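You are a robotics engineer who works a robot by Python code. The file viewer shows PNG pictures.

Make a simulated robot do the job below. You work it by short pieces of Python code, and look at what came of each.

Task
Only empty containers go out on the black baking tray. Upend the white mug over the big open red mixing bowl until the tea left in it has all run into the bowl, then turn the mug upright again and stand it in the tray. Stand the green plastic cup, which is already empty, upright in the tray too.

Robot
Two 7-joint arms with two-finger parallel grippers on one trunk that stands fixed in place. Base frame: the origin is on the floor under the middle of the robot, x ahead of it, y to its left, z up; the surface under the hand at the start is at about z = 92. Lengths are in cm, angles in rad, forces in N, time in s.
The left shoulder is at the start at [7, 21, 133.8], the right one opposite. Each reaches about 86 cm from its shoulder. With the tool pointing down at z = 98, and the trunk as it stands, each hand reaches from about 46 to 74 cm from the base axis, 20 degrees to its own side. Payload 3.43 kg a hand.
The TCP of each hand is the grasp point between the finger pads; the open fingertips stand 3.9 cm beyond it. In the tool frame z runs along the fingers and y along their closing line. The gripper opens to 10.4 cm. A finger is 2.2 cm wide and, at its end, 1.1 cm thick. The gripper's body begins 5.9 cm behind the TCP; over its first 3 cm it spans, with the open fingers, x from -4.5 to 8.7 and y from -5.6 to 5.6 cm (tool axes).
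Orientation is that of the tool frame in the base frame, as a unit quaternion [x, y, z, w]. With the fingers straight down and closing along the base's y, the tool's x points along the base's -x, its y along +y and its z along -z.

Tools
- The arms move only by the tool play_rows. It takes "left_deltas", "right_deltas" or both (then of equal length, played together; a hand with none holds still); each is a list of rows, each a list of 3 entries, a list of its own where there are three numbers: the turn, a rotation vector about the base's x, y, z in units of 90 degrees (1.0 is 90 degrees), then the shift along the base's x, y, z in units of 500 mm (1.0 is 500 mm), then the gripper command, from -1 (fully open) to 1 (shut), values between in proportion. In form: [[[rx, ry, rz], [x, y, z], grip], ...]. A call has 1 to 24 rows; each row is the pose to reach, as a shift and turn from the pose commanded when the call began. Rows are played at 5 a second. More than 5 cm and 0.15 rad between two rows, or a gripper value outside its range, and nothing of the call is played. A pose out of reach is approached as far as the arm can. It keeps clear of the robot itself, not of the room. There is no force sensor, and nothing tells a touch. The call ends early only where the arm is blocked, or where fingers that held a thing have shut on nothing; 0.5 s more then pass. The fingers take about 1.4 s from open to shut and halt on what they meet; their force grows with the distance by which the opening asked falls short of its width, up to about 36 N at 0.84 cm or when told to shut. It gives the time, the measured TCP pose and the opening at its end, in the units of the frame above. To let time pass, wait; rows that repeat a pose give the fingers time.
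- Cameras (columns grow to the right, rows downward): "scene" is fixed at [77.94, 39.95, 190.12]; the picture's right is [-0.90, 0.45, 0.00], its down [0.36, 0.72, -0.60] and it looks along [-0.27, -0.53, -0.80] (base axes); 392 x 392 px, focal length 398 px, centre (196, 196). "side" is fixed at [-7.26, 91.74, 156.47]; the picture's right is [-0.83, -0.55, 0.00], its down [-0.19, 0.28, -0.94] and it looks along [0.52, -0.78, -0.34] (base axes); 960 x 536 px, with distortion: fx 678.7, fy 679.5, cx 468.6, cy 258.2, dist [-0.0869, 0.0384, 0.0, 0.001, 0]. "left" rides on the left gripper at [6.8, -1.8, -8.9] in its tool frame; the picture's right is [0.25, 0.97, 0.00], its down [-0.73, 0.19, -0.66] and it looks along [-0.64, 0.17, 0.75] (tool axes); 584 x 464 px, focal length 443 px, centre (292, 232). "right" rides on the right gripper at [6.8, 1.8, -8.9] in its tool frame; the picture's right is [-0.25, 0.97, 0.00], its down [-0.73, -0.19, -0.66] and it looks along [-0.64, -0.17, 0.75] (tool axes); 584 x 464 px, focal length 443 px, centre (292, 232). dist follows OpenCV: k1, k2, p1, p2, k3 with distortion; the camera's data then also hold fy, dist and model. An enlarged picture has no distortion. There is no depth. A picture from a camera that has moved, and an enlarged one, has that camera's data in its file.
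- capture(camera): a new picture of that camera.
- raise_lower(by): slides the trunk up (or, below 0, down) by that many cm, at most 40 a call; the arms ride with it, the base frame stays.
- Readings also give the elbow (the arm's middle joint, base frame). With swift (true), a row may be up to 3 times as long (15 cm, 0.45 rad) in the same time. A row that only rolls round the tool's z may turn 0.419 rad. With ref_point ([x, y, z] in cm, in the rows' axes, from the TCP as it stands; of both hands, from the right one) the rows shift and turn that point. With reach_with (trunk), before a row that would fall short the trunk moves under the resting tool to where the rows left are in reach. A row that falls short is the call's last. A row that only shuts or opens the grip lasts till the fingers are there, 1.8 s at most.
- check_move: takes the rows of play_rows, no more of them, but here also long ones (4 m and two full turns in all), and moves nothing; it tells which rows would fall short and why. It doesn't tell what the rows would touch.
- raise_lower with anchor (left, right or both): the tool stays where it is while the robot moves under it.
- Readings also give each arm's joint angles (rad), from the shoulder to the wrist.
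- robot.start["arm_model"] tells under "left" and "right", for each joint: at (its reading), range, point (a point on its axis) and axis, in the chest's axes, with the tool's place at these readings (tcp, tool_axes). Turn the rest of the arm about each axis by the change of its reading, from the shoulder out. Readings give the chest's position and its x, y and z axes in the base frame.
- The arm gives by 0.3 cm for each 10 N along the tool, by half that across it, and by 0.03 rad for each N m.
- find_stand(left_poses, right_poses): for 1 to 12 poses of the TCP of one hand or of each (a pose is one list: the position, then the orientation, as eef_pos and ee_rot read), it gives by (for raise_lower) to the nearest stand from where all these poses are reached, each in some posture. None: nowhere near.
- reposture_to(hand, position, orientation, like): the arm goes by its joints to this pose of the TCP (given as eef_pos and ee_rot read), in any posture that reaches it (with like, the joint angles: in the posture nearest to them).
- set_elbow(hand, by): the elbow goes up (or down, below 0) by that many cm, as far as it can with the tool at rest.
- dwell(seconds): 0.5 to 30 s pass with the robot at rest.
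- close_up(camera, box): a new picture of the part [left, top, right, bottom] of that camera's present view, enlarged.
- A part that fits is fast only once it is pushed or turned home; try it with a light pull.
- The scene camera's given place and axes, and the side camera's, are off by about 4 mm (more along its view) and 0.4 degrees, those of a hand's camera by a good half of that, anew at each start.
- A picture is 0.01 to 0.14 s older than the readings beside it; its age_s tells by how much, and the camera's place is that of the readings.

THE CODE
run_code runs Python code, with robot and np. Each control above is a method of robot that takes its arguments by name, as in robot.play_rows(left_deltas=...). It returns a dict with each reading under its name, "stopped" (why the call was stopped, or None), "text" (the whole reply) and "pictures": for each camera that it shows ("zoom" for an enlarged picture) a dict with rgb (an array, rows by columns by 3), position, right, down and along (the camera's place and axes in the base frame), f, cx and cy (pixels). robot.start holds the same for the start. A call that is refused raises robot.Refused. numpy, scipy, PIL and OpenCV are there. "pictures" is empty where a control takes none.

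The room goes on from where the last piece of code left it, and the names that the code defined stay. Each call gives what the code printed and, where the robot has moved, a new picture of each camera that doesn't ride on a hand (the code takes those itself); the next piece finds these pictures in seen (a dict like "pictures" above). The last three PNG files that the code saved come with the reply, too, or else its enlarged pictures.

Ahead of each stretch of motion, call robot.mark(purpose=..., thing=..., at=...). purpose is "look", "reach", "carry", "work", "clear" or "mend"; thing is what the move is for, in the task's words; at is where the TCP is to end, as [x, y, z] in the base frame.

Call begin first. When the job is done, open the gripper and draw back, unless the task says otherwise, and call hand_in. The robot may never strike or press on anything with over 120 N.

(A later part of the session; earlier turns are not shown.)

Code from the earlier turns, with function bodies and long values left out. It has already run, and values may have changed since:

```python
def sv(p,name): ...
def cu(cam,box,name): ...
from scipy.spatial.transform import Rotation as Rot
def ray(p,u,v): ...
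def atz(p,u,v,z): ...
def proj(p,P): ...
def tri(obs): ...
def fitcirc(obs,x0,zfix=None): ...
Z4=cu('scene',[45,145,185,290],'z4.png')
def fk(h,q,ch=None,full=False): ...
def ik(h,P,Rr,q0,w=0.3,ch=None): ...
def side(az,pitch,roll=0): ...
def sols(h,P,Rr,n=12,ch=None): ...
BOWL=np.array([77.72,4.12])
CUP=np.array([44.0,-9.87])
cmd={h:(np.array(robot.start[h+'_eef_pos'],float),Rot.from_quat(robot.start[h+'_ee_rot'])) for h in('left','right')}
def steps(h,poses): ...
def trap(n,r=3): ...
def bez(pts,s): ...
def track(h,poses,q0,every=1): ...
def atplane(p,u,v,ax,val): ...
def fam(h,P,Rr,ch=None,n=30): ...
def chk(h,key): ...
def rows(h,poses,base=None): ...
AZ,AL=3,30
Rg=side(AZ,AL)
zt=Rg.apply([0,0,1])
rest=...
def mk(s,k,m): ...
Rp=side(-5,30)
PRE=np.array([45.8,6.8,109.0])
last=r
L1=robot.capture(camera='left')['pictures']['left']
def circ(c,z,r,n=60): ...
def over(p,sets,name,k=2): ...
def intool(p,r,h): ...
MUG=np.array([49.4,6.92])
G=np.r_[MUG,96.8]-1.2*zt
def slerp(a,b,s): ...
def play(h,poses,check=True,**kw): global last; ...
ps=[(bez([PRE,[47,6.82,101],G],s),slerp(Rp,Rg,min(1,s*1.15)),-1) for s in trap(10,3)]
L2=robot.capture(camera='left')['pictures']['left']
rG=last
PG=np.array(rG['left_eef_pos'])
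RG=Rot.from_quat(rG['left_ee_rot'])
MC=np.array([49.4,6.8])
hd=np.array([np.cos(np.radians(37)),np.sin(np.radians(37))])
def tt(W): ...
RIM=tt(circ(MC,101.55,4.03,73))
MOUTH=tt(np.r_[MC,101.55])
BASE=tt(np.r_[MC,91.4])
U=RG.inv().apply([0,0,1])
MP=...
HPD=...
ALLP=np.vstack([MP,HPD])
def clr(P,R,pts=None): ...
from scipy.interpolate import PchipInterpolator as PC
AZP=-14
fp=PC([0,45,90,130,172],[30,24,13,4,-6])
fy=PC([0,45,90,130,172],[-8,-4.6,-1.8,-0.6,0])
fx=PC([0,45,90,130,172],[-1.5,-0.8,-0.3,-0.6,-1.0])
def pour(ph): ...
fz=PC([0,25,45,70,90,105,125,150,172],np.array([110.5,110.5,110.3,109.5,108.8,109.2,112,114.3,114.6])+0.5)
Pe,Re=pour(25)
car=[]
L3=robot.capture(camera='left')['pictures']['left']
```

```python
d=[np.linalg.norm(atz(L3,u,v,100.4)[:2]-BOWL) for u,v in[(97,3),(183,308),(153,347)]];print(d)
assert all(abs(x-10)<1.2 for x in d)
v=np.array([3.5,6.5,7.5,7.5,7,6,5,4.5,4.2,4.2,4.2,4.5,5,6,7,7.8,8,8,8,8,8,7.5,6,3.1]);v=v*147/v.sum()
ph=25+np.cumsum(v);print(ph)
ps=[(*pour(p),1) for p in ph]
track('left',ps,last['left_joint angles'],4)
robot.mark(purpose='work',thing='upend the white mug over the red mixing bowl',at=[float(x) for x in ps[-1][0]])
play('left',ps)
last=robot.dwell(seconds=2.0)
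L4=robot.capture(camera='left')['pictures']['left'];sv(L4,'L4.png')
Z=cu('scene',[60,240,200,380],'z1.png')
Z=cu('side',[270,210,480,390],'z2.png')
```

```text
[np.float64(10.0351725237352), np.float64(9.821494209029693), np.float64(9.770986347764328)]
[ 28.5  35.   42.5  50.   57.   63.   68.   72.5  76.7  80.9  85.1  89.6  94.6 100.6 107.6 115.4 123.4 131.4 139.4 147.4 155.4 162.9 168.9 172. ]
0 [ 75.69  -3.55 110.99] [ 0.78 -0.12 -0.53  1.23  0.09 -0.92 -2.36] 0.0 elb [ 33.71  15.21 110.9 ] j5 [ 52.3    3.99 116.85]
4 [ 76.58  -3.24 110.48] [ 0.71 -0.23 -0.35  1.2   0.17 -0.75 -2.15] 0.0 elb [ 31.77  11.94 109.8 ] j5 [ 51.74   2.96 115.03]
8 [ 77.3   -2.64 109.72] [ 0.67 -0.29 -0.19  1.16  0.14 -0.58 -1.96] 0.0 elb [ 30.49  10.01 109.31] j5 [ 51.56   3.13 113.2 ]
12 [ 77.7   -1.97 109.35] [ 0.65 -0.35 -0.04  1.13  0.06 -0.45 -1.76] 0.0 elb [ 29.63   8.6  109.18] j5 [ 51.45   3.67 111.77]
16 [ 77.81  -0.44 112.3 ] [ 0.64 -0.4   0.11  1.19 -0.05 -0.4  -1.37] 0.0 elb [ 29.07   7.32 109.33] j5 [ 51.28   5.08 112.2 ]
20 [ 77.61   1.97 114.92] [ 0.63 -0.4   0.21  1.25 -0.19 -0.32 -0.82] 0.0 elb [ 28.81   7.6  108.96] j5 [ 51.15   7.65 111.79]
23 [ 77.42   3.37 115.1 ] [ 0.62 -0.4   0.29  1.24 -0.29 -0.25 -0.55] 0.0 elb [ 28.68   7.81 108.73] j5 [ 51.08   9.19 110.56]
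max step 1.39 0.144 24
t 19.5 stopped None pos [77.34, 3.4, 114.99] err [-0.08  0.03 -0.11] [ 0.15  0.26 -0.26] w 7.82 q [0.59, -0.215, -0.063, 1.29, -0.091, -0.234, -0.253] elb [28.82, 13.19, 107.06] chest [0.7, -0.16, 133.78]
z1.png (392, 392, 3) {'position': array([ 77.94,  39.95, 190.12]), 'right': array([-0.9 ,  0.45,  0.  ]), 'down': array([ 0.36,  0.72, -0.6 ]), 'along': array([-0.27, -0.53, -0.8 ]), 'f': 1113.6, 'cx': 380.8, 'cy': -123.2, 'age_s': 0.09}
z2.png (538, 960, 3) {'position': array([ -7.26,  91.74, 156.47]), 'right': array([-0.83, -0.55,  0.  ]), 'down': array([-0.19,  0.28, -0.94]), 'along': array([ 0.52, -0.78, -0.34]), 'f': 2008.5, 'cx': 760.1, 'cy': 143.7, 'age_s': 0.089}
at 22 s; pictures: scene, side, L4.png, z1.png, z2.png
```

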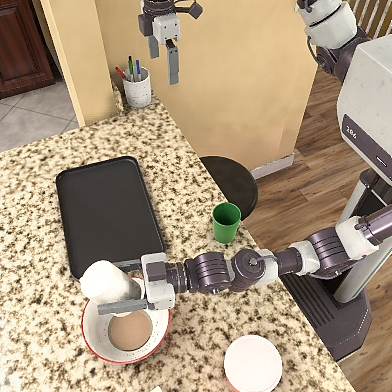

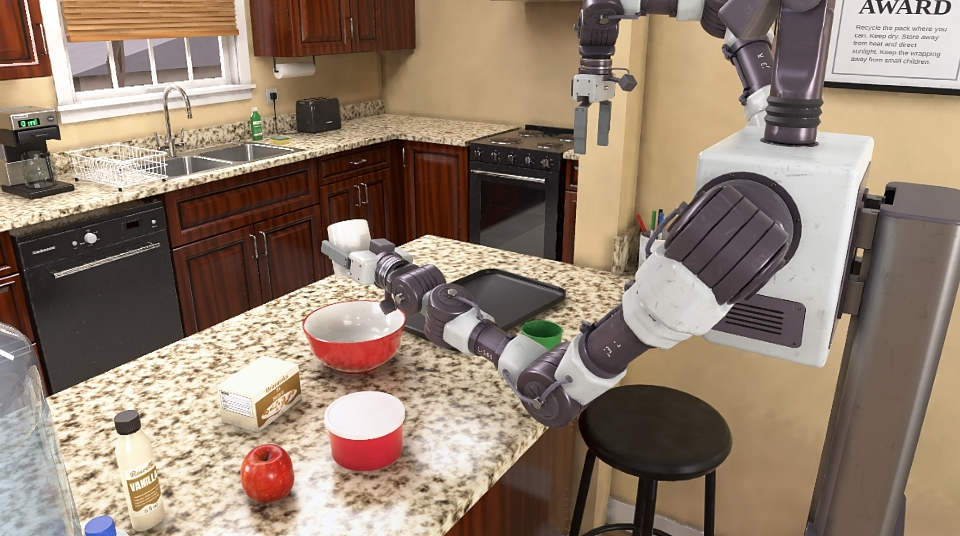

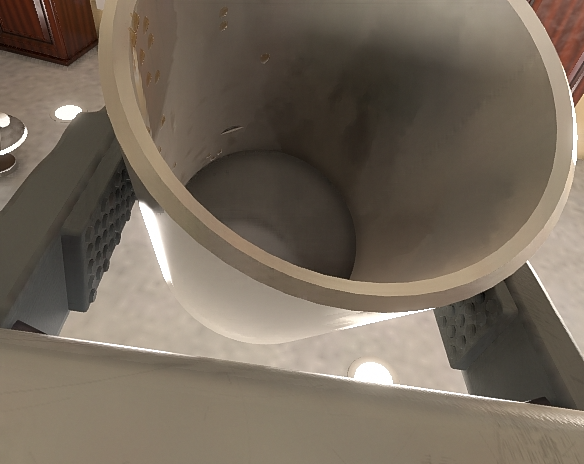

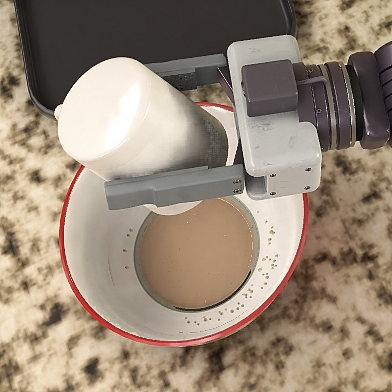

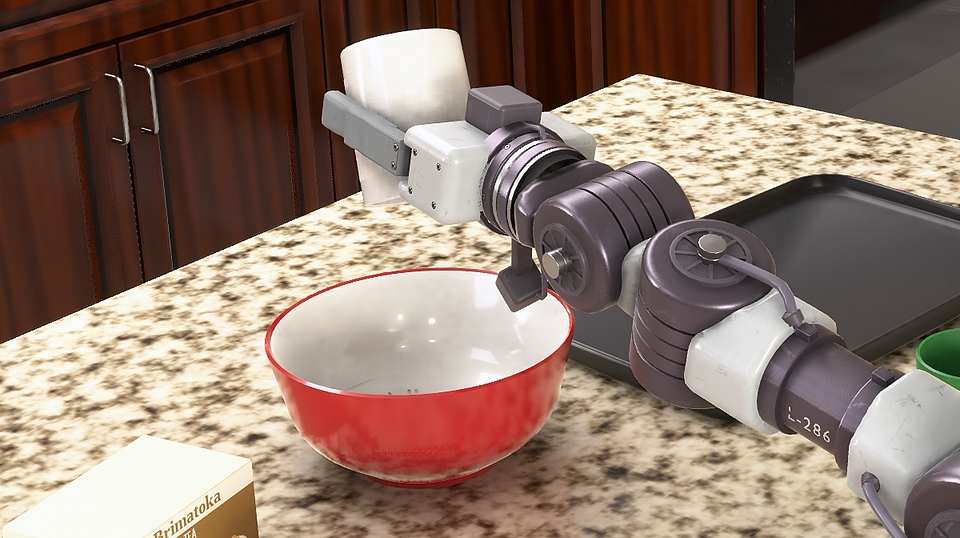

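```python
print('near edge',[atz(Z4,u,v,93.3) for u,v in[(120,364),(300,316)]],[atz(L1,u,v,93.3) for u,v in[(510,122),(580,143),(461,60),(463,5)]])
print('robot-side edge',[atz(Z4,u,v,93.3) for u,v in[(257,52),(331,275)]],'far',[atz(Z4,u,v,93.3) for u,v in[(37,100),(76,340)]],'end',[atz(Z4,u,v,93.3) for u,v in[(60,68),(225,29)]])
def place(c,az,zb):
    R=side(az,AL);return np.r_[c,zb]-R.apply(BASE),R
CR=circ(CUP,102,3.9,36)
def cupd(pts):
    f=[pts[3]+(pts[4]-pts[3])*s for s in np.linspace(0,1,8)]
    dd=lambda p:np.linalg.norm(CR-p,axis=1).min()
    return np.array([min(dd(p) for p in f),dd(pts[4]),dd(pts[5])])
for c,az in[((71,-19.5),-40),((71,-19.5),-50),((70,-19),-60)]:
    P,R=place(c,az,91.7);print(c,az,P)
    for j3 in(-0.3,-0.8,-1.3,-1.8,-2.3):
        q,e=ik('left',P,R,np.array([1,-0.3,j3,0.7,0,-0.3,-3.1-j3]),w=0.1);pts=fk('left',q,None,True)[2]
        print('   ',q,round(e,2),pts[3],pts[4],pts[5],cupd(pts))
    print(chk('left',[pour(p) for p in(150,120,90,60)]+[([74,-10,111],side(-28,27,-25)),place(c,az,98),(P,R)]))
```

```text
near edge [array([ 83.7 , -12.78,  93.3 ]), array([66.05, -9.79, 93.3 ])] [array([ 61.64, -13.53,  93.3 ]), array([ 60.83, -19.86,  93.3 ]), array([66.69, -9.69, 93.3 ]), array([ 72.52, -10.39,  93.3 ])]
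robot-side edge [array([ 57.09, -44.36,  93.3 ]), array([ 61.4 , -12.68,  93.3 ])] far [array([ 82.48, -48.79,  93.3 ]), array([ 86.82, -17.18,  93.3 ])] end [array([ 78.81, -52.36,  93.3 ]), array([ 59.21, -49.54,  93.3 ])]
(71, -19.5) -40 [ 70.22 -18.83  97.49]
    [ 0.79 -0.3  -0.53  0.71 -0.22 -0.45 -2.95] 0.0 [ 32.65   9.01 112.11] [ 51.63  -2.43 108.1 ] [ 56.99  -7.74 107.47] [ 9.11  9.11 10.76]
    [ 0.91 -0.19 -0.99  0.7  -0.22 -0.35 -2.44] 0.0 [ 35.27  11.69 114.15] [ 52.59  -1.85 109.28] [ 56.99  -7.74 107.47] [10.71 10.71 10.75]
    [ 1.06 -0.14 -1.45  0.71 -0.17 -0.27 -1.95] 0.0 [ 37.57  12.81 117.36] [ 53.08  -1.98 110.46] [ 56.98  -7.74 107.47] [11.73 11.73 10.75]
    [ 1.22 -0.17 -1.93  0.72 -0.09 -0.22 -1.46] 0.0 [ 39.12  12.2  121.03] [ 53.22  -2.42 111.32] [ 56.98  -7.74 107.47] [12.25 12.25 10.75]
    [ 1.35 -0.25 -2.4   0.72  0.02 -0.21 -0.97] 0.0 [ 39.6    9.97 124.37] [ 53.25  -2.91 111.94] [ 56.98  -7.74 107.46] [12.57 12.57 10.75]
every row is in reach
(71, -19.5) -50 [ 70.35 -18.71  97.49]
    [ 0.9  -0.27 -0.49  0.52 -0.44 -0.31 -2.98] 0.0 [ 35.25   9.88 115.07] [ 54.79   0.41 109.12] [ 59.24  -5.48 107.47] [12.97 13.11 13.17]
    [ 1.   -0.19 -1.    0.54 -0.39 -0.13 -2.47] 0.0 [ 36.82  11.53 116.67] [ 55.28   0.18 110.56] [ 59.24  -5.48 107.47] [14.1  14.1  13.17]
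    [ 1.11 -0.15 -1.5   0.59 -0.24 -0.01 -1.98] 0.0 [ 38.18  12.44 118.74] [ 55.08  -0.39 111.22] [ 59.24  -5.48 107.47] [14.11 14.11 13.16]
    [ 1.23 -0.17 -1.98  0.62 -0.05  0.04 -1.51] 0.0 [ 39.16  12.15 121.15] [ 54.81  -0.64 111.23] [ 59.24  -5.48 107.47] [13.84 13.84 13.16]
    [ 1.32 -0.24 -2.46  0.61  0.16  0.02 -1.03] 0.0 [ 39.43  10.55 123.23] [ 54.9   -0.51 111.18] [ 59.24  -5.48 107.46] [13.93 13.93 13.16]
every row is in reach
(70, -19) -60 [ 69.5  -18.11  97.49]
    [ 1.1  -0.26 -0.94  0.24 -0.57  0.12 -2.66] 0.01 [ 37.91   9.53 120.17] [ 57.43   1.95 111.9 ] [ 60.84  -3.15 107.47] [16.95 17.14 15.25]
    [ 1.09 -0.2  -1.16  0.37 -0.5   0.15 -2.43] 0.0 [ 38.02  10.95 119.35] [ 57.18   1.71 111.96] [ 60.85  -3.15 107.47] [16.81 16.9  15.26]
    [ 1.15 -0.15 -1.59  0.51 -0.28  0.23 -2.  ] 0.0 [ 38.68  12.52 119.79] [ 56.46   1.26 111.78] [ 60.85  -3.15 107.47] [16.11 16.11 15.25]
    [ 1.23 -0.16 -2.03  0.55 -0.01  0.27 -1.55] 0.0 [ 39.29  12.65 121.16] [ 55.95   1.35 111.09] [ 60.85  -3.15 107.47] [15.45 15.45 15.25]
    [ 1.29 -0.22 -2.48  0.51  0.27  0.24 -1.1 ] 0.0 [ 39.29  11.41 122.05] [ 56.09   1.92 110.45] [ 60.85  -3.15 107.47] [15.5  15.5  15.25]
every row is in reach
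at 22 s; pictures: scene, side
```

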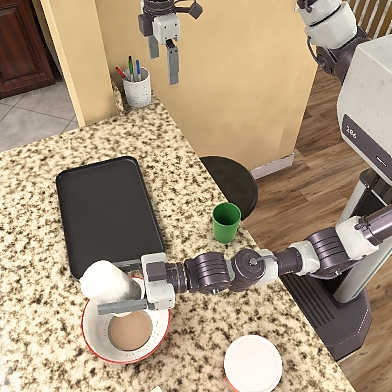

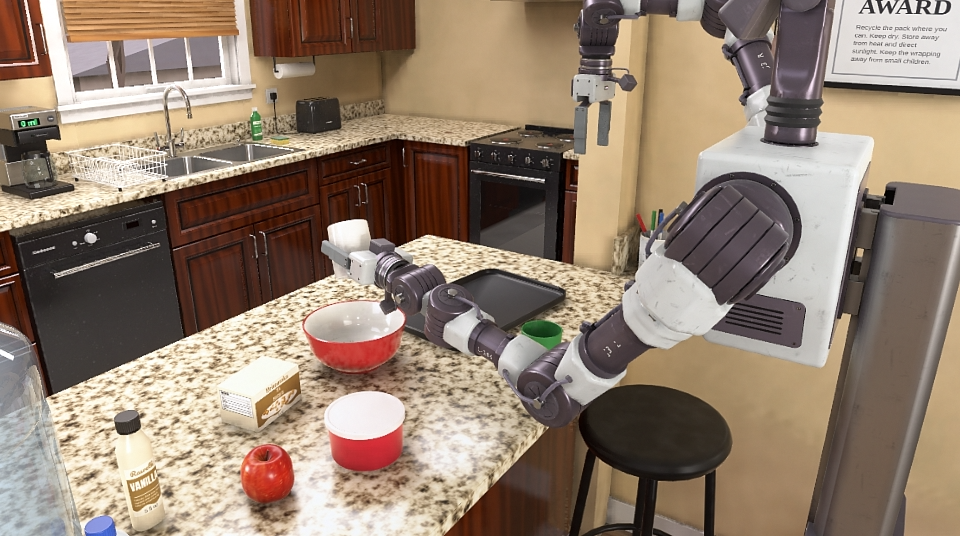

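```python
MT=(71,-19.7);AZT=-47
ps=[]
Pm=np.array([73.5,-11,109.5])
for s in trap(24,2.2):
    p=172*(1-s);P,R=pour(max(p,0))
    w=np.clip((65-p)/65,0,1);w=w*w*(1.5-0.5*w)
    P=P+(Pm-pour(0)[0])*w+np.array([0,0,1.3*np.exp(-((p-95)/35)**2)])
    ps.append((P,side(AZP-14*w,float(fp(max(p,0))),-p),1))
print(steps('left',ps),min(clr(P,R) for P,R,g in ps))
PT,RT=place(MT,AZT,91.65)
ps2=[(bez([Pm,PT+[0.5,1.2,10],PT+[0,0,5],PT],s),side(-28+(AZT+28)*min(1,s*1.5)*(2-min(1,s*1.5)),30),1) for s in np.cumsum([.04,.07,.09,.1,.1,.1,.1,.1,.09,.07,.055,.04,.028,.017])]
print([clr(P,R).round(1) for P,R,g in ps2],np.array([P for P,R,g in ps2]))
print(chk('left',ps[2::3]+ps2[1::2]))
robot.mark(purpose='carry',thing='white mug, upright again, into the black baking tray',at=[float(x) for x in PT])
play('left',ps)
track('left',ps2,last['left_joint angles'],3)
print(chk('left',ps2))
L5=robot.capture(camera='left')['pictures']['left'];sv(L5,'L5.png')
Z=cu('scene',[60,240,210,390],'z1.png')
```

```text
(array([0.29, 0.59, 0.65, 0.65, 0.76, 0.86, 0.84, 1.08, 1.03, 0.49, 0.38, 0.32, 0.36, 0.38, 0.37, 0.52, 0.71, 0.86, 1.02, 1.15, 1.26, 1.34, 1.26, 0.64]), array([0.06, 0.12, 0.14, 0.14, 0.14, 0.14, 0.14, 0.14, 0.14, 0.14, 0.14, 0.14, 0.14, 0.14, 0.14, 0.14, 0.14, 0.14, 0.15, 0.15, 0.15, 0.16, 0.14, 0.07])) 3.0479484504216243
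[np.float64(4.1), np.float64(4.8), np.float64(5.9), np.float64(6.5), np.float64(6.0), np.float64(5.7), np.float64(5.5), np.float64(5.4), np.float64(5.4), np.float64(5.4), np.float64(5.4), np.float64(5.4), np.float64(5.4), np.float64(5.4)] [[ 73.19 -11.78 109.24]
 [ 72.69 -13.03 108.72]
 [ 72.14 -14.42 107.93]
 [ 71.63 -15.69 106.93]
 [ 71.22 -16.71 105.8 ]
 [ 70.9  -17.5  104.57]
 [ 70.66 -18.09 103.25]
 [ 70.49 -18.5  101.86]
 [ 70.39 -18.75 100.56]
 [ 70.35 -18.86  99.53]
 [ 70.32 -18.92  98.71]
 [ 70.31 -18.94  98.11]
 [ 70.31 -18.94  97.69]
 [ 70.31 -18.95  97.44]]
every row is in reach
max step 1.34 0.156 24
Traceback (most recent call last):
  File "code21", line 16, in <module>
    play('left',ps)
    ~~~~^^^^^^^^^^^
  File "code16", line 11, in play
    r=robot.play_rows(**{h+'_deltas':rw},**kw);last=r
Refused: row 20 steps farther than a row can; nothing moved
at 22 s; pictures: scene, side
```

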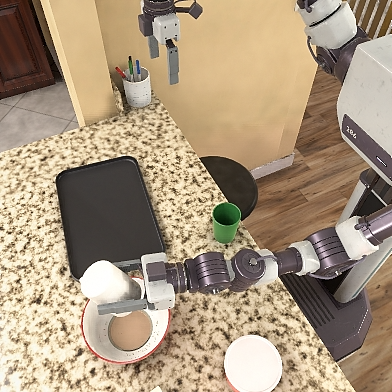

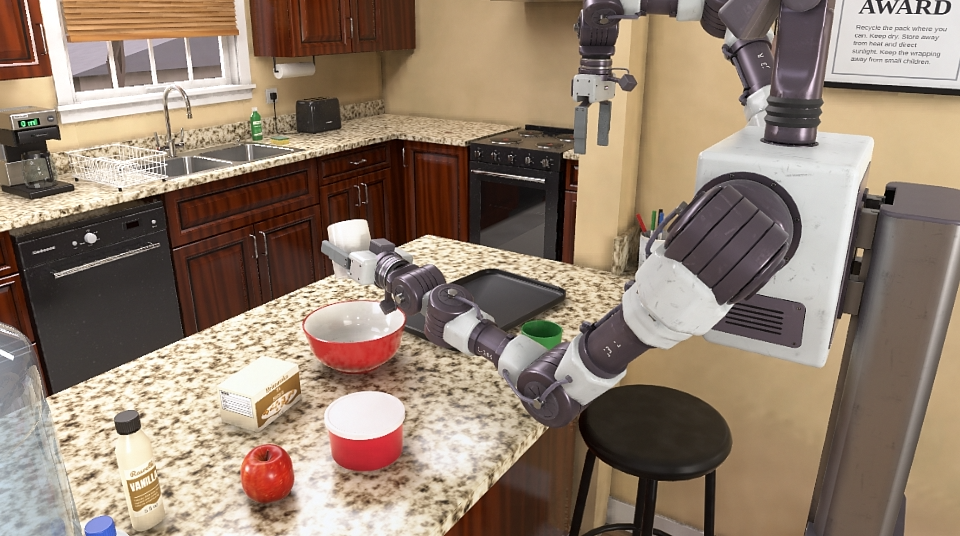

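```python
def back(s):
    p=max(172*(1-s),0);P,R=pour(p)
    w=np.clip((65-p)/65,0,1);w=w*w*(1.5-0.5*w)
    P=P+(Pm-pour(0)[0])*w+np.array([0,0,1.3*np.exp(-((p-95)/35)**2)])
    return (P,side(AZP-14*w,float(fp(p)),-p),1)
ss=np.linspace(0,1,201);B=[back(s) for s in ss]
L=np.r_[0,np.cumsum([(b[1]*a[1].inv()).magnitude() for a,b in zip(B[:-1],B[1:])])]
ps=[back(np.interp(s*L[-1],L,ss)) for s in trap(24,2.2)]
robot.mark(purpose='carry',thing='white mug, upright again, into the black baking tray',at=[float(x) for x in PT])
play('left',ps)
track('left',ps2,last['left_joint angles'],3)
print(chk('left',ps2))
L5=robot.capture(camera='left')['pictures']['left'];sv(L5,'L5.png')
Z=cu('scene',[60,240,210,390],'z1.png')
```

```text
max step 1.21 0.141 24
t 26.8 stopped None pos [73.56, -10.83, 109.45] err [ 0.06  0.17 -0.05] [-0.17  0.04 -0.17] w 7.82 q [1.131, 0.077, -1.147, 1.161, -0.417, -0.702, -1.883] elb [39.53, 21.31, 120.09] chest [0.62, -0.21, 133.72]
0 [ 73.19 -11.78 109.24] [ 1.13  0.05 -1.16  1.11 -0.41 -0.65 -1.91] 0.0 elb [ 39.81  20.   119.9 ] j5 [ 55.23   3.63 120.93]
3 [ 71.63 -15.69 106.93] [ 1.13  0.   -1.2   1.   -0.42 -0.43 -2.  ] 0.0 elb [ 39.64  18.13 119.74] j5 [ 55.56   2.23 119.2 ]
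6 [ 70.66 -18.09 103.25] [ 1.1  -0.06 -1.24  0.85 -0.38 -0.28 -2.08] 0.0 elb [ 38.97  15.73 118.92] j5 [ 55.47   0.69 116.  ]
9 [ 70.35 -18.86  99.53] [ 1.06 -0.12 -1.28  0.71 -0.31 -0.19 -2.13] 0.0 elb [ 37.98  13.63 117.75] j5 [ 54.8   -0.41 112.56]
12 [ 70.31 -18.94  97.69] [ 1.05 -0.16 -1.29  0.63 -0.28 -0.14 -2.16] 0.0 elb [ 37.46  12.44 117.34] j5 [ 54.52  -0.77 110.93]
13 [ 70.31 -18.95  97.44] [ 1.04 -0.16 -1.29  0.61 -0.28 -0.13 -2.16] 0.0 elb [ 37.38  12.25 117.29] j5 [ 54.49  -0.82 110.71]
every row is in reach
z1.png (392, 392, 3) {'position': array([ 77.94,  39.95, 190.12]), 'right': array([-0.9 ,  0.45,  0.  ]), 'down': array([ 0.36,  0.72, -0.6 ]), 'along': array([-0.27, -0.53, -0.8 ]), 'f': 1039.3, 'cx': 355.4, 'cy': -115.0, 'age_s': 0.116}
at 27 s; pictures: scene, side, L5.png, z1.png
```

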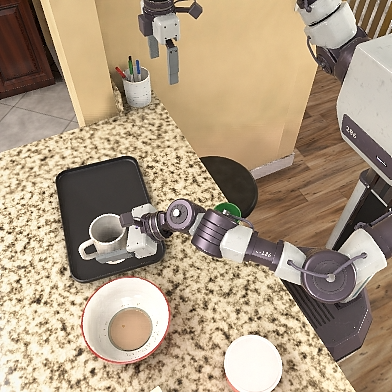

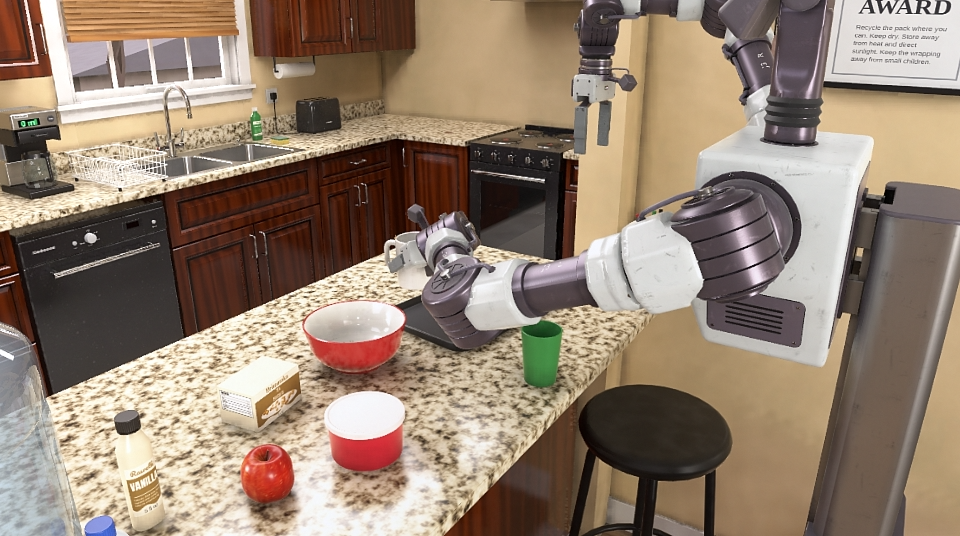

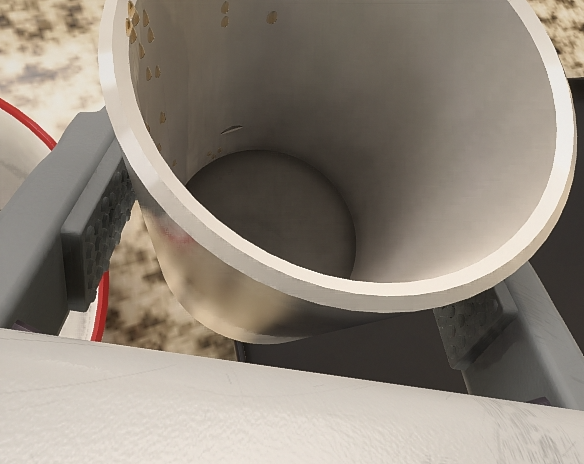

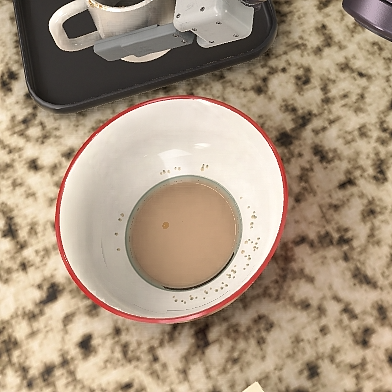

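```python
robot.mark(purpose='carry',thing='white mug into the black baking tray',at=[float(x) for x in PT])
play('left',ps2)
L6=robot.capture(camera='left')['pictures']['left'];sv(L6,'L6.png')
Za=cu('scene',[75,190,175,290],'z1.png')
Zb=cu('side',[390,250,570,370],'z2.png')
```

```text
max step 1.7 0.069 14
t 29.9 stopped None pos [70.48, -18.88, 97.65] err [0.17 0.07 0.21] [ 0.05 -0.19  0.13] w 7.82 q [1.047, -0.131, -1.311, 0.688, -0.271, -0.166, -2.135] elb [37.53, 13.51, 116.85] chest [0.56, -0.15, 133.79]
z1.png (392, 392, 3) {'position': array([ 77.94,  39.95, 190.12]), 'right': array([-0.9 ,  0.45,  0.  ]), 'down': array([ 0.36,  0.72, -0.6 ]), 'along': array([-0.27, -0.53, -0.8 ]), 'f': 1559.0, 'cx': 474.3, 'cy': 23.5, 'age_s': 0.094}
z2.png (538, 960, 3) {'position': array([ -7.26,  91.74, 156.47]), 'right': array([-0.83, -0.55,  0.  ]), 'down': array([-0.19,  0.28, -0.94]), 'along': array([ 0.52, -0.78, -0.34]), 'f': 3032.3, 'cx': 428.9, 'cy': 36.7, 'age_s': 0.093}
at 30 s; pictures: scene, side, L6.png, z1.png, z2.png
```

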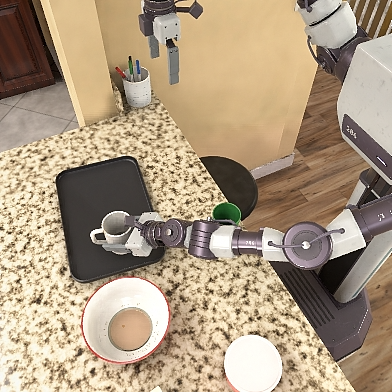

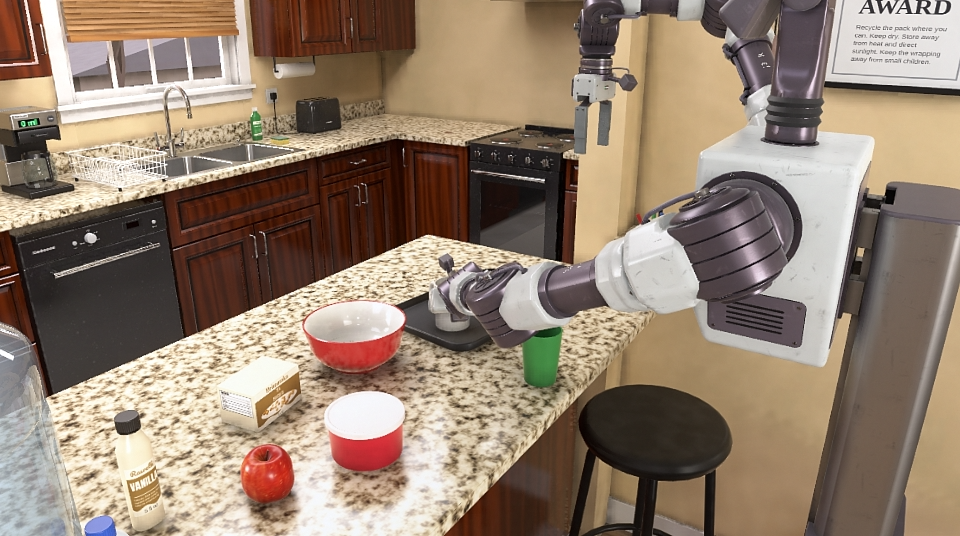

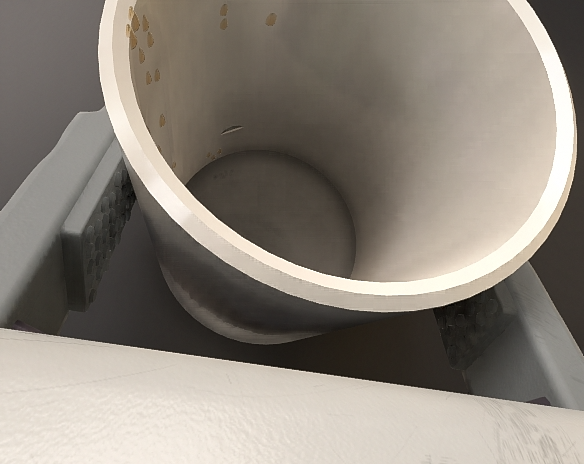

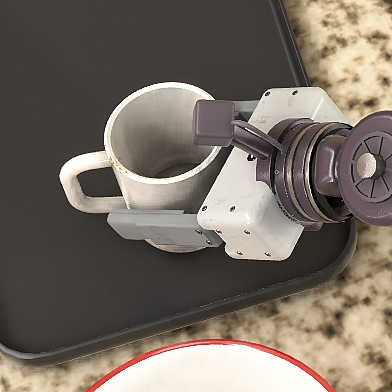

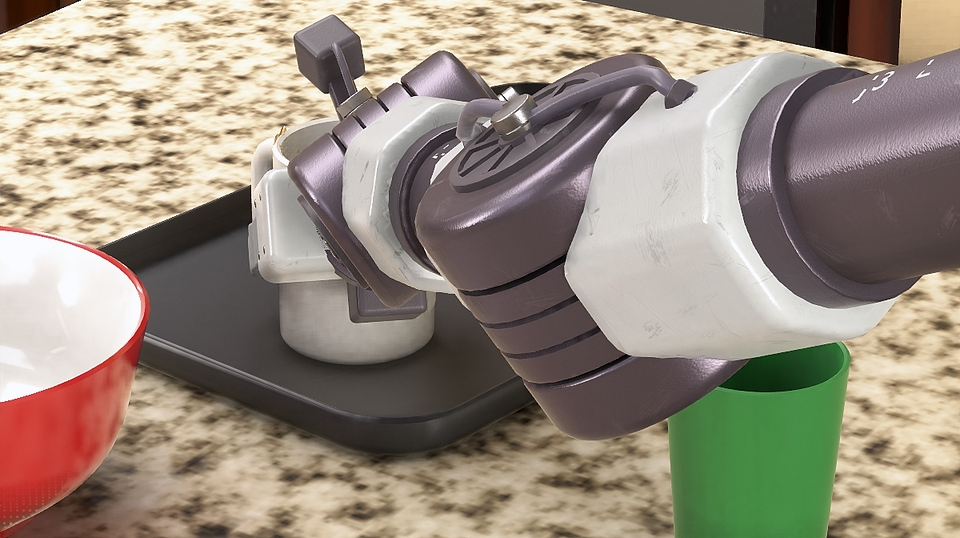

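```python
qR0=np.array(last['right_joint angles'])
CUP=np.array([44.2,-9.65])
for az,al,ro in[(10,65,180),(10,75,180),(20,55,180),(20,45,0)]:
    R_=side(az,al,ro);z_=R_.apply([0,0,1]);G_=np.r_[CUP,99.5]
    print(az,al,ro,'pre');fam('right',G_-11*z_,R_,n=16)
    print(' grasp');fam('right',G_,R_,n=12)
    print(' place');fam('right',[68,-37,100],side(-14,al,ro),n=12)
```

```text
10 65 180 pre
   [ 2.3  -0.02 -2.57  2.51 -0.55 -0.53 -2.8 ] elb [ 35.09 -18.75 155.69] j5 [ 31.62 -10.55 135.  ] j6 [ 31.33 -11.91 127.55]
 grasp
   [ 0.11 -0.03 -0.29  2.23 -0.15 -1.91  0.25] elb [ 13.76 -18.96  98.92] j5 [ 31.07 -13.74 112.35] j6 [ 35.89 -11.12 117.58]
   [ 0.32  0.31 -0.79  2.23  0.56 -1.92  0.15] elb [ 19.91 -29.74 101.81] j5 [ 30.87 -13.08 112.24] j6 [ 35.89 -11.12 117.58]
   [ 0.58  0.45 -1.21  2.22  1.04 -1.95  0.09] elb [ 26.11 -33.98 106.71] j5 [ 30.88 -12.64 112.1 ] j6 [ 35.89 -11.12 117.58]
 place
   [ 0.71  0.16  0.19  1.24  0.1  -1.53 -0.11] elb [ 32.16 -27.17 109.37] j5 [ 53.25 -32.49 115.18] j6 [ 59.81 -34.96 118.08]
   [ 0.71  0.2   0.24  1.22 -0.36 -1.52  0.3 ] elb [ 32.03 -28.74 109.69] j5 [ 52.75 -35.47 115.36] j6 [ 59.81 -34.96 118.08]
   [ 0.8   0.08  0.16  1.13  0.85 -1.46 -0.8 ] elb [ 34.6  -24.45 111.56] j5 [ 56.16 -28.47 116.64] j6 [ 59.81 -34.95 118.08]
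   [ 0.98  0.56 -0.47  0.96 -1.25 -0.94  1.57] elb [ 34.22 -38.71 119.15] j5 [ 56.47 -40.41 122.15] j6 [ 59.82 -34.97 118.08]
   [ 1.68  0.61 -2.27  1.16 -0.73 -0.01  2.47] elb [ 37.43 -39.52 135.26] j5 [ 56.75 -34.25 124.97] j6 [ 59.83 -34.96 118.08]
   [ 1.77  0.02  2.57  1.21  0.47  0.11 -2.75] elb [ 42.25 -23.34 138.64] j5 [ 56.   -34.32 124.59] j6 [ 59.83 -34.95 118.08]
10 75 180 pre
   [ 2.02  0.35 -2.04  2.35 -1.11 -0.16 -2.96] elb [ 38.5  -30.62 147.49] j5 [ 35.53 -10.95 136.93] j6 [ 36.32 -11.03 129.4 ]
   [ 2.29  0.13 -2.48  2.35 -0.6  -0.17 -2.97] elb [ 35.16 -23.6  155.56] j5 [ 35.57 -10.95 136.94] j6 [ 36.32 -11.03 129.4 ]
 grasp
 place
   [ 0.87  0.16  0.08  0.98  0.57 -1.61 -0.5 ] elb [ 35.78 -26.95 113.68] j5 [ 57.69 -30.71 117.26] j6 [ 62.98 -35.74 119.27]
   [ 0.95  0.32  0.17  0.8  -1.02 -1.49  0.92] elb [ 36.05 -32.63 116.78] j5 [ 57.07 -40.46 118.67] j6 [ 62.98 -35.76 119.27]
   [ 1.18  0.48 -0.56  0.57 -1.3  -0.88  1.47] elb [ 37.85 -35.96 124.12] j5 [ 59.81 -40.94 123.79] j6 [ 62.99 -35.76 119.27]
   [ 1.33 -0.01  1.14  0.57  1.3  -0.54 -1.69] elb [ 41.84 -23.35 126.66] j5 [ 62.73 -31.69 125.67] j6 [ 62.99 -35.74 119.27]
   [ 1.33  0.52 -1.16  0.59 -1.28 -0.41  1.74] elb [ 38.62 -36.18 127.47] j5 [ 60.99 -38.33 126.11] j6 [ 62.99 -35.76 119.27]
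20 55 180 pre
 grasp
   [-0.04 -0.4   0.13  2.29 -0.51 -1.69 -0.12] elb [  8.91  -7.52 100.92] j5 [ 27.85 -14.61 110.83] j6 [ 33.44 -13.57 115.84]
   [-0.   -0.01 -0.31  2.29  0.15 -1.69 -0.18] elb [  9.92 -19.92  98.35] j5 [ 27.74 -14.19 110.88] j6 [ 33.44 -13.57 115.84]
   [ 1.34  0.53 -1.76  2.29 -1.3  -0.95  2.87] elb [ 38.16 -36.52 126.17] j5 [ 36.17 -14.34 122.88] j6 [ 33.45 -13.56 115.85]
 place
   [ 0.6   0.16  0.22  1.37 -0.09 -1.39  0.07] elb [ 29.3  -27.27 106.77] j5 [ 50.08 -33.06 113.23] j6 [ 56.89 -34.23 116.34]
   [ 0.62  0.29  0.16  1.32 -0.66 -1.33  0.68] elb [ 29.32 -31.77 108.23] j5 [ 50.2  -37.32 114.56] j6 [ 56.89 -34.24 116.34]
   [ 0.73 -0.03  0.33  1.29  0.79 -1.28 -0.9 ] elb [ 32.86 -20.98 109.33] j5 [ 53.51 -27.49 115.52] j6 [ 56.89 -34.22 116.34]
   [ 1.22 -0.29  1.33  1.25  0.98 -0.67 -1.94] elb [ 40.05 -13.57 122.76] j5 [ 55.99 -29.47 122.18] j6 [ 56.9  -34.22 116.34]
   [ 1.46 -0.27  1.82  1.29  0.82 -0.44 -2.25] elb [ 41.76 -14.41 129.52] j5 [ 55.27 -31.25 123.12] j6 [ 56.9  -34.22 116.34]
20 45 0 pre
 grasp
   [-0.17 -0.4   0.01  2.32  0.   -1.44  2.57] elb [  4.61  -7.18 101.1 ] j5 [ 24.69 -12.39 109.85] j6 [ 30.94 -14.48 113.6 ]
   [-0.14 -0.16 -0.25  2.32  0.38 -1.44  2.54] elb [  5.24 -14.49  98.86] j5 [ 24.71 -12.2  109.93] j6 [ 30.94 -14.48 113.6 ]
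   [ 0.03  0.17 -0.65  2.32  0.97 -1.44  2.5 ] elb [ 10.51 -25.12  98.63] j5 [ 24.76 -11.93 110.03] j6 [ 30.94 -14.48 113.6 ]
   [ 0.77  0.6  -1.12  2.32 -1.47 -1.21 -0.67] elb [ 29.57 -38.93 112.89] j5 [ 34.39 -17.92 119.43] j6 [ 30.95 -14.48 113.61]
   [ 0.95  0.65 -1.39  2.32 -1.25 -1.21 -0.66] elb [ 31.95 -40.12 117.05] j5 [ 34.38 -17.87 119.46] j6 [ 30.95 -14.48 113.61]
   [ 1.26  0.64 -1.83  2.32 -0.91 -1.21 -0.64] elb [ 35.71 -39.75 124.11] j5 [ 34.38 -17.74 119.53] j6 [ 30.95 -14.48 113.61]
   [ 1.6   0.46 -2.36  2.32 -0.46 -1.21 -0.61] elb [ 39.77 -34.99 132.82] j5 [ 34.39 -17.55 119.63] j6 [ 30.95 -14.48 113.62]
 place
   [ 0.5   0.28  0.11  1.45 -0.34 -1.18 -2.68] elb [ 25.97 -31.2  105.46] j5 [ 47.26 -35.04 111.72] j6 [ 54.31 -33.6  114.1 ]
   [ 0.53  0.45 -0.07  1.43 -0.57 -1.11 -2.27] elb [ 25.98 -36.15 107.77] j5 [ 47.74 -37.32 113.44] j6 [ 54.31 -33.6  114.11]
   [ 0.58 -0.04  0.38  1.46  0.33 -1.18  2.62] elb [ 28.83 -20.76 105.68] j5 [ 48.99 -28.68 111.85] j6 [ 54.31 -33.59 114.1 ]
   [ 0.84  0.79 -0.84  1.41 -0.72 -0.83 -1.49] elb [ 28.23 -44.74 117.85] j5 [ 49.78 -38.21 118.06] j6 [ 54.31 -33.6  114.11]
   [ 1.07  0.86 -1.24  1.42 -0.68 -0.72 -1.25] elb [ 29.76 -46.   122.57] j5 [ 50.36 -37.51 119.26] j6 [ 54.31 -33.6  114.11]
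   [ 1.29  0.86 -1.62  1.43 -0.61 -0.64 -1.05] elb [ 31.35 -46.04 126.73] j5 [ 50.73 -36.74 120.  ] j6 [ 54.32 -33.6  114.11]
   [ 1.61  0.77 -2.22  1.44 -0.46 -0.52 -0.74] elb [ 34.34 -43.86 133.16] j5 [ 51.1  -35.4  120.73] j6 [ 54.32 -33.6  114.11]
   [ 1.75 -0.07  2.57  1.46  0.31 -0.45  0.41] elb [ 42.41 -20.18 137.89] j5 [ 52.03 -31.67 121.08] j6 [ 54.32 -33.58 114.11]
at 30 s; pictures: none, as the robot has not moved
```

```python
zT=RT.apply([0,0,1])
def cuppath(dz,azg,al,CT,azp,zc=98.3):
    Rc=side(azg,al);Gc=np.r_[CUP,zc]-1.0*Rc.apply([0,0,1]);up=np.array([0,0,dz])
    Rq=side(azp,al);Q=np.r_[CT,zc+0.4]-1.0*Rq.apply([0,0,1])
    a=[(bez([PT,PT-6*zT+[0,0,6],[56,-9,112],Gc+up],s),slerp(RT,Rc,s),-1) for s in np.linspace(0,1,7)[1:]]
    b=[(bez([Gc,Gc+[0,0,7],Q+[0,0,8],Q],s)+up,slerp(Rc,Rq,s),-1) for s in np.linspace(0,1,7)[1:]]
    return a+b+[(Q+up-10*Rq.apply([0,0,1])+[0,0,6],Rq,-1)]
for args in[(10,-45,30,(65.5,-32),-50),(12,-45,30,(65.5,-32),-50),(12,-60,30,(66,-32.5),-50),(12,-75,30,(66,-32.5),-50),(12,-30,30,(66,-32.5),-50),(14,-60,30,(66.5,-33),-50),(12,-60,22,(66.5,-33),-50)]:
    k=cuppath(*args);print(args,chk('left',k))
k=cuppath(12,-60,30,(66,-32.5),-50);track('left',k,last['left_joint angles'])
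```

```text
(10, -45, 30, (65.5, -32), -50) every row is in reach
(12, -45, 30, (65.5, -32), -50) every row is in reach
(12, -60, 30, (66, -32.5), -50) every row is in reach
(12, -75, 30, (66, -32.5), -50) every row is in reach
(12, -30, 30, (66, -32.5), -50) left hand would fall short: row 9, 10, 11, 12, 13 (row 9: the arm would meet the robot's body; short by 7.3 cm and 0.07 rad; another posture of the arm reaches the last pose; with reach_with the robot looks for a place from which the rows are in reach)
(14, -60, 30, (66.5, -33), -50) every row is in reach
(12, -60, 22, (66.5, -33), -50) every row is in reach
0 [ 67.96 -16.89 101.64] [ 1.06  0.03 -1.28  1.02 -0.37 -0.3  -2.07] 0.01 elb [ 38.45  18.9  117.15] j5 [ 53.73   2.61 114.29]
1 [ 64.57 -14.67 105.17] [ 1.06  0.16 -1.25  1.32 -0.47 -0.42 -1.98] 0.01 elb [ 38.5   23.84 117.38] j5 [ 51.86   5.72 117.55]
2 [ 60.3  -12.54 107.94] [ 1.06  0.28 -1.22  1.58 -0.57 -0.51 -1.87] 0.01 elb [ 38.01  27.9  117.69] j5 [ 49.1    8.48 120.29]
3 [ 55.3  -10.7  109.87] [ 1.05  0.37 -1.21  1.82 -0.65 -0.58 -1.76] 0.01 elb [ 37.24  31.14 117.96] j5 [ 45.61  10.7  122.34]
4 [ 49.73  -9.41 110.85] [ 1.04  0.44 -1.22  2.04 -0.71 -0.66 -1.65] 0.0 elb [ 36.41  33.41 118.02] j5 [ 41.61  12.2  123.51]
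5 [ 43.77  -8.9  110.8 ] [ 1.02  0.47 -1.25  2.23 -0.75 -0.77 -1.56] 0.0 elb [ 35.66  34.35 117.43] j5 [ 37.33  12.75 123.55]
6 [ 45.37 -10.6  113.82] [ 1.14  0.39 -1.25  2.2  -0.86 -0.77 -1.38] 0.01 elb [ 38.23  31.87 120.59] j5 [ 38.5   10.4  127.35]
7 [ 49.39 -14.85 115.79] [ 1.21  0.26 -1.24  2.   -0.87 -0.74 -1.38] 0.0 elb [ 40.17  27.35 122.44] j5 [ 41.65   5.99 129.39]
8 [ 54.61 -20.37 116.62] [ 1.26  0.11 -1.25  1.7  -0.78 -0.67 -1.5 ] 0.01 elb [ 41.23  21.8  123.88] j5 [ 45.68   0.55 129.84]
9 [ 59.82 -25.89 116.21] [ 1.3  -0.07 -1.3   1.33 -0.65 -0.56 -1.64] 0.01 elb [ 41.24  15.62 125.42] j5 [ 49.3   -5.07 129.14]
10 [ 63.84 -30.14 114.43] [ 1.33 -0.24 -1.34  0.95 -0.53 -0.42 -1.76] 0.01 elb [ 39.95   9.47 126.43] j5 [ 51.56  -9.8  127.39]
11 [ 65.44 -31.84 111.2 ] [ 1.3  -0.36 -1.39  0.71 -0.43 -0.32 -1.82] 0.01 elb [ 38.23   5.71 125.77] j5 [ 51.88 -12.13 124.26]
12 [ 59.88 -25.2  122.2 ] [ 1.41 -0.08 -1.23  1.37 -0.81 -0.61 -1.47] 0.02 elb [ 41.94  15.28 129.46] j5 [ 48.79  -5.25 135.64]
at 30 s; pictures: scene, side
```

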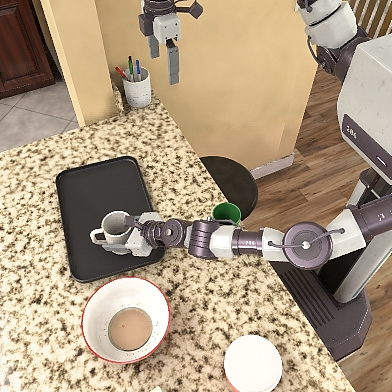

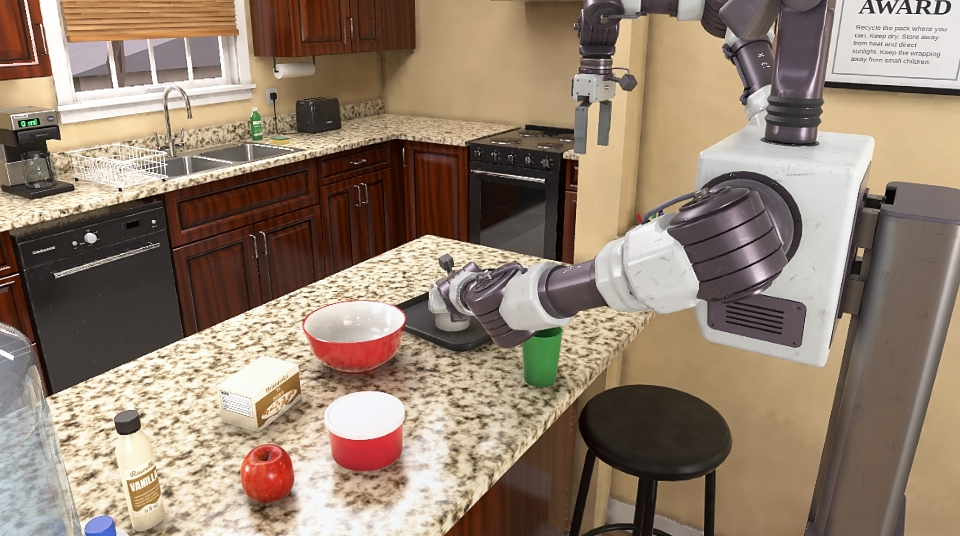

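```python
Rc=side(-58,30);zc_=Rc.apply([0,0,1]);Gc=np.r_[CUP,98.0]-0.8*zc_;DZ=12
PC_=Gc+[0,0,DZ]
ps=[(bez([PT,PT-8*zT+[0,0,6],[56,-8,111.5],PC_],s),slerp(RT,Rc,s*s),-1) for s in trap(16,4)]
FP=np.array([[x,y,z] for x in(-1.1,1.1) for y in(-6.5,-5.2,5.2,6.5) for z in np.linspace(-6,3.9,10)]+[[x,y,z] for x in np.linspace(-4.5,3,4) for y in np.linspace(-5.6,5.6,7) for z in(-5.9,-7.5,-9,-11,-13)])
def cyl(P,R,c,r,top,pts=None):
    W=R.apply(FP if pts is None else pts)+P;rr=np.linalg.norm(W[:,:2]-np.array(c),axis=1)
    return np.hypot(np.maximum(rr-r,0),np.maximum(W[:,2]-top,0)).min()
cm=np.array([cyl(P,R,MT,4.05,102.2) for P,R,g in ps]);cc=np.array([cyl(P,R,CUP,3.9,102.2) for P,R,g in ps]);cb=np.array([cyl(P,R,BOWL,10.1,100.5) for P,R,g in ps])
print(cm,cc,cb,sep='\n');assert cm.min()>0.9 and cc.min()>3 and cb.min()>3
robot.mark(purpose='clear',thing='white mug',at=[float(x) for x in PT])
play('left',[(PT,RT,-1)])
assert last['left_grip_width']>10
robot.mark(purpose='reach',thing='green plastic cup',at=[float(x) for x in Gc])
play('left',ps)
print(fk('left',last['left_joint angles'],None,True)[2])
L7=robot.capture(camera='left')['pictures']['left'];sv(L7,'L7.png')
over(L7,[circ(CUP,91.4,3.05),circ(CUP,102.05,3.85)],'o.png')
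```

```text
[ 1.15  1.13  1.04  0.98  1.82  3.49  5.27  7.23  9.24 11.22 13.04 14.88 16.75 18.18 19.16 19.65]
[8.97 8.27 7.26 6.42 6.28 6.32 6.02 5.64 5.86 6.51 6.49 5.81 5.53 5.49 5.51 5.57]
[ 5.46  5.39  5.54  5.86  6.67  7.3   7.99  8.91 10.11 11.55 13.21 15.07 17.14 18.82 20.   20.61]
max step 0.0 0.0 1
t 30.7 stopped None pos [70.28, -18.92, 97.52] err [-0.03  0.03  0.08] [ 0.19 -0.15 -0.08] w 10.37 q [1.045, -0.131, -1.312, 0.689, -0.267, -0.166, -2.136] elb [37.72, 13.73, 116.93] chest [0.6, -0.19, 133.78]
max step 2.65 0.025 16
t 34.7 stopped None pos [43.83, -9.08, 110.42] err [-0.   -0.02  0.02] [ 0.05 -0.13 -0.08] w 10.37 q [0.963, 0.44, -1.192, 2.248, -0.808, -0.834, -1.552] elb [35.2, 33.29, 115.88] chest [0.57, -0.11, 133.68]
[[  7.01  13.84 133.83]
 [  7.01  20.9  133.82]
 [ 14.94  25.44 128.34]
 [ 35.08  33.47 115.8 ]
 [ 36.75  12.31 123.32]
 [ 34.32   5.66 120.67]
 [ 36.86   1.61 117.94]]
at 35 s; pictures: scene, side, L7.png, o.png
```

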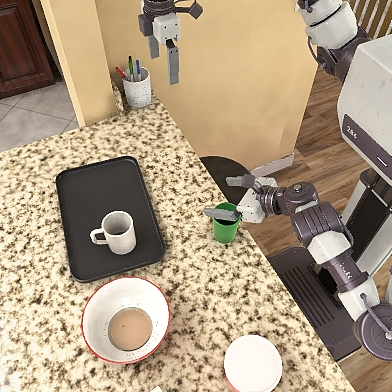

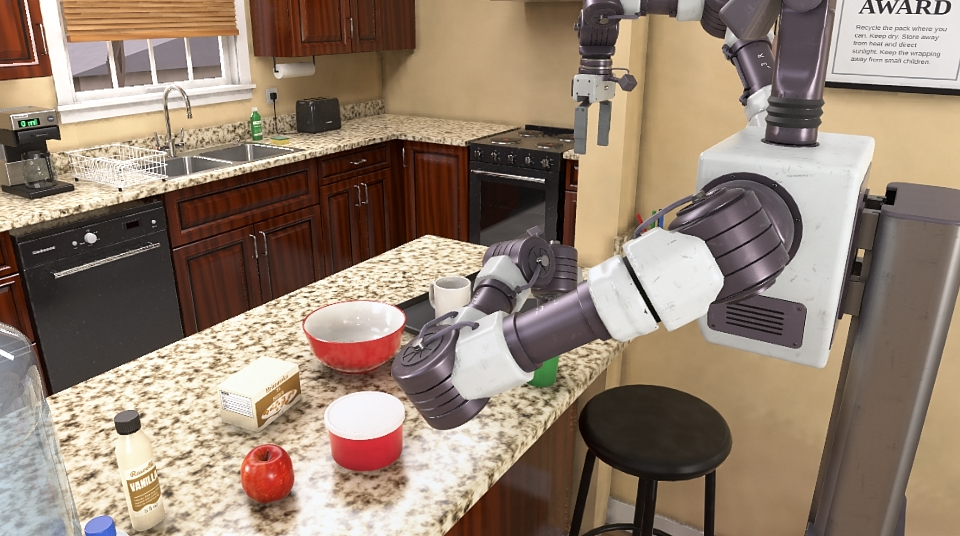

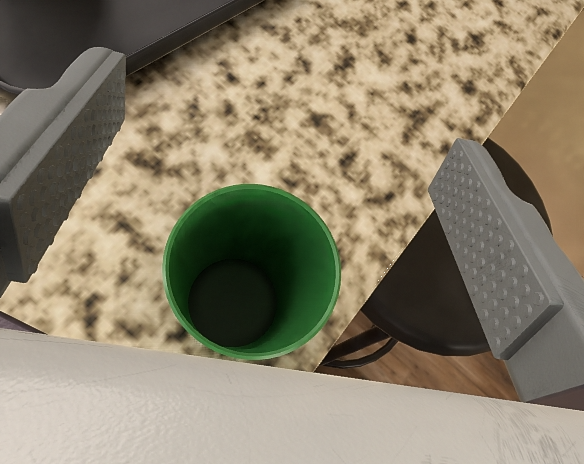

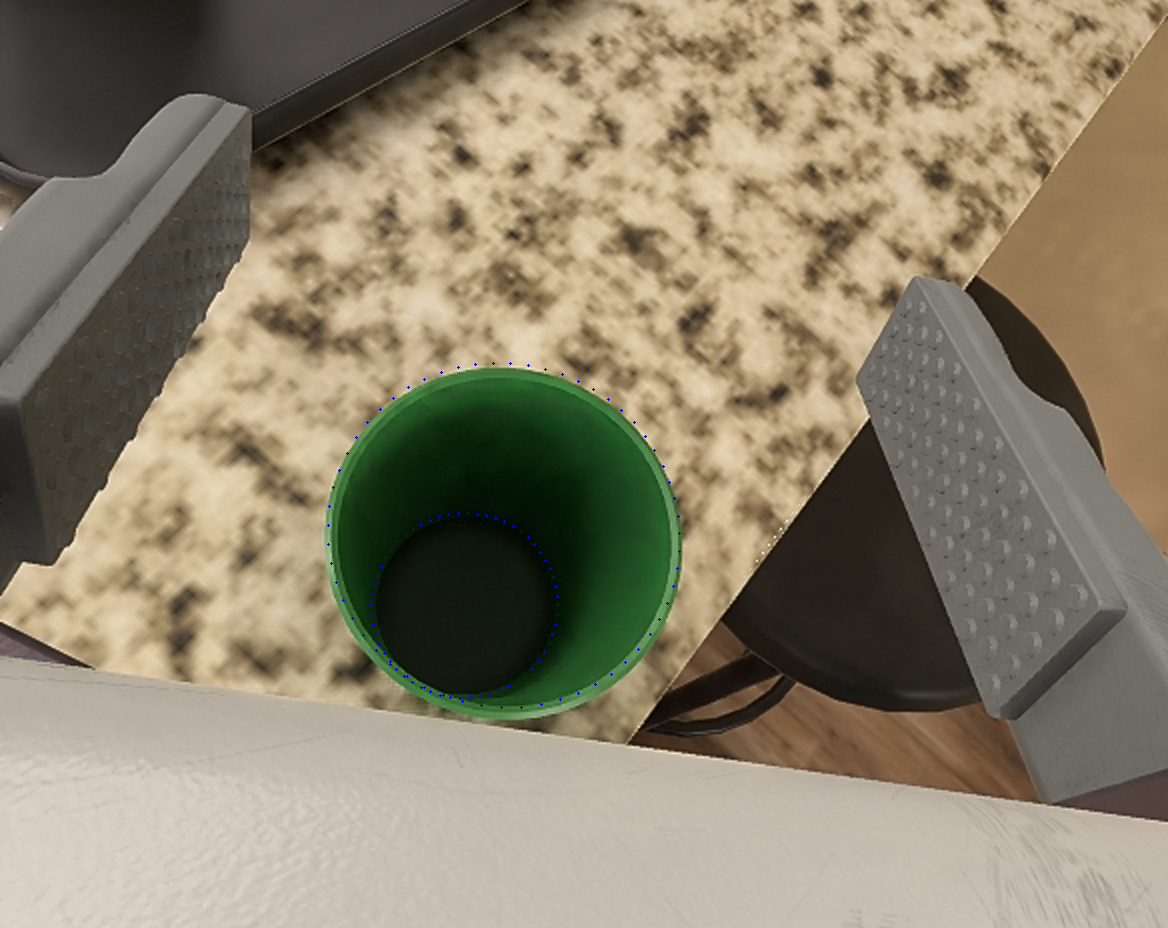

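```python
CT=(66.0,-32.5);Rq=side(-48,30)
Q=np.r_[CT,98.0+0.3]-0.8*Rq.apply([0,0,1])
up=np.array([0,0,DZ])
t=chk('left',[(bez([Gc,Gc+[0,0,9],Q+[0,0,9],Q],s)+up,slerp(Rc,Rq,s)) for s in np.linspace(0,1,11)[1:]]);print(t);assert 'every row' in t
robot.mark(purpose='reach',thing='green plastic cup',at=[float(x) for x in Gc])
last=robot.raise_lower(by=-DZ);print(last['text'])
assert np.linalg.norm(np.array(last['left_eef_pos'])-Gc)<0.6
cmd['left']=(Gc.copy(),Rc)
gc=1-2*6.75/10.4
play('left',[(Gc,Rc,gc)]);rC=last
L8=robot.capture(camera='left')['pictures']['left'];sv(L8,'L8.png')
Z4b=cu('scene',[45,145,185,290],'z4.png')
Z=cu('scene',[185,175,285,275],'z1.png')
```

```text
every row is in reach
t: 36.7
left_eef_pos: [43.83, -9.02, 98.35]
left_ee_rot: [0.756, -0.421, 0.438, 0.242]
left_grip_width: 10.37
left_joint angles: [0.953, 0.436, -1.18, 2.246, -0.815, -0.836, -1.557]
left_elbow: [34.84, 33.53, 103.5]
right_eef_pos: [47.84, -36.82, 122.87]
right_ee_rot: [0.0, 1.0, 0.001, -0.001]
right_grip_width: 10.44
right_joint angles: [-0.482, 2.552, 0.565, 1.51, -1.445, 0.838, 2.089]
right_elbow: [23.52, -39.37, 147.45]
trunk travel left (down, up): [-71.3, 22.7]
chest position: [0.37, -0.18, 121.72]
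chest axes: [[1.0, 0.0, -0.0034], [0.0, 1.0, 0.0008], [0.0034, -0.0008, 1.0]]
max step 0.0 0.0 1
t 37.7 stopped None pos [43.91, -9.1, 98.31] err [ 0.08 -0.04 -0.09] [ 0.02 -0.18 -0.13] w 7.12 q [0.951, 0.438, -1.18, 2.243, -0.813, -0.834, -1.56] elb [34.84, 33.49, 103.5] chest [0.39, -0.2, 121.72]
z4.png (392, 392, 3) {'position': array([ 77.94,  39.95, 190.12]), 'right': array([-0.9 ,  0.45,  0.  ]), 'down': array([ 0.36,  0.72, -0.6 ]), 'along': array([-0.27, -0.53, -0.8 ]), 'f': 1075.2, 'cx': 415.0, 'cy': 137.9, 'age_s': 0.093}
z1.png (392, 392, 3) {'position': array([ 77.94,  39.95, 190.12]), 'right': array([-0.9 ,  0.45,  0.  ]), 'down': array([ 0.36,  0.72, -0.6 ]), 'along': array([-0.27, -0.53, -0.8 ]), 'f': 1559.0, 'cx': 43.1, 'cy': 82.3, 'age_s': 0.093}
at 38 s; pictures: scene, side, L8.png, z4.png, z1.png
```

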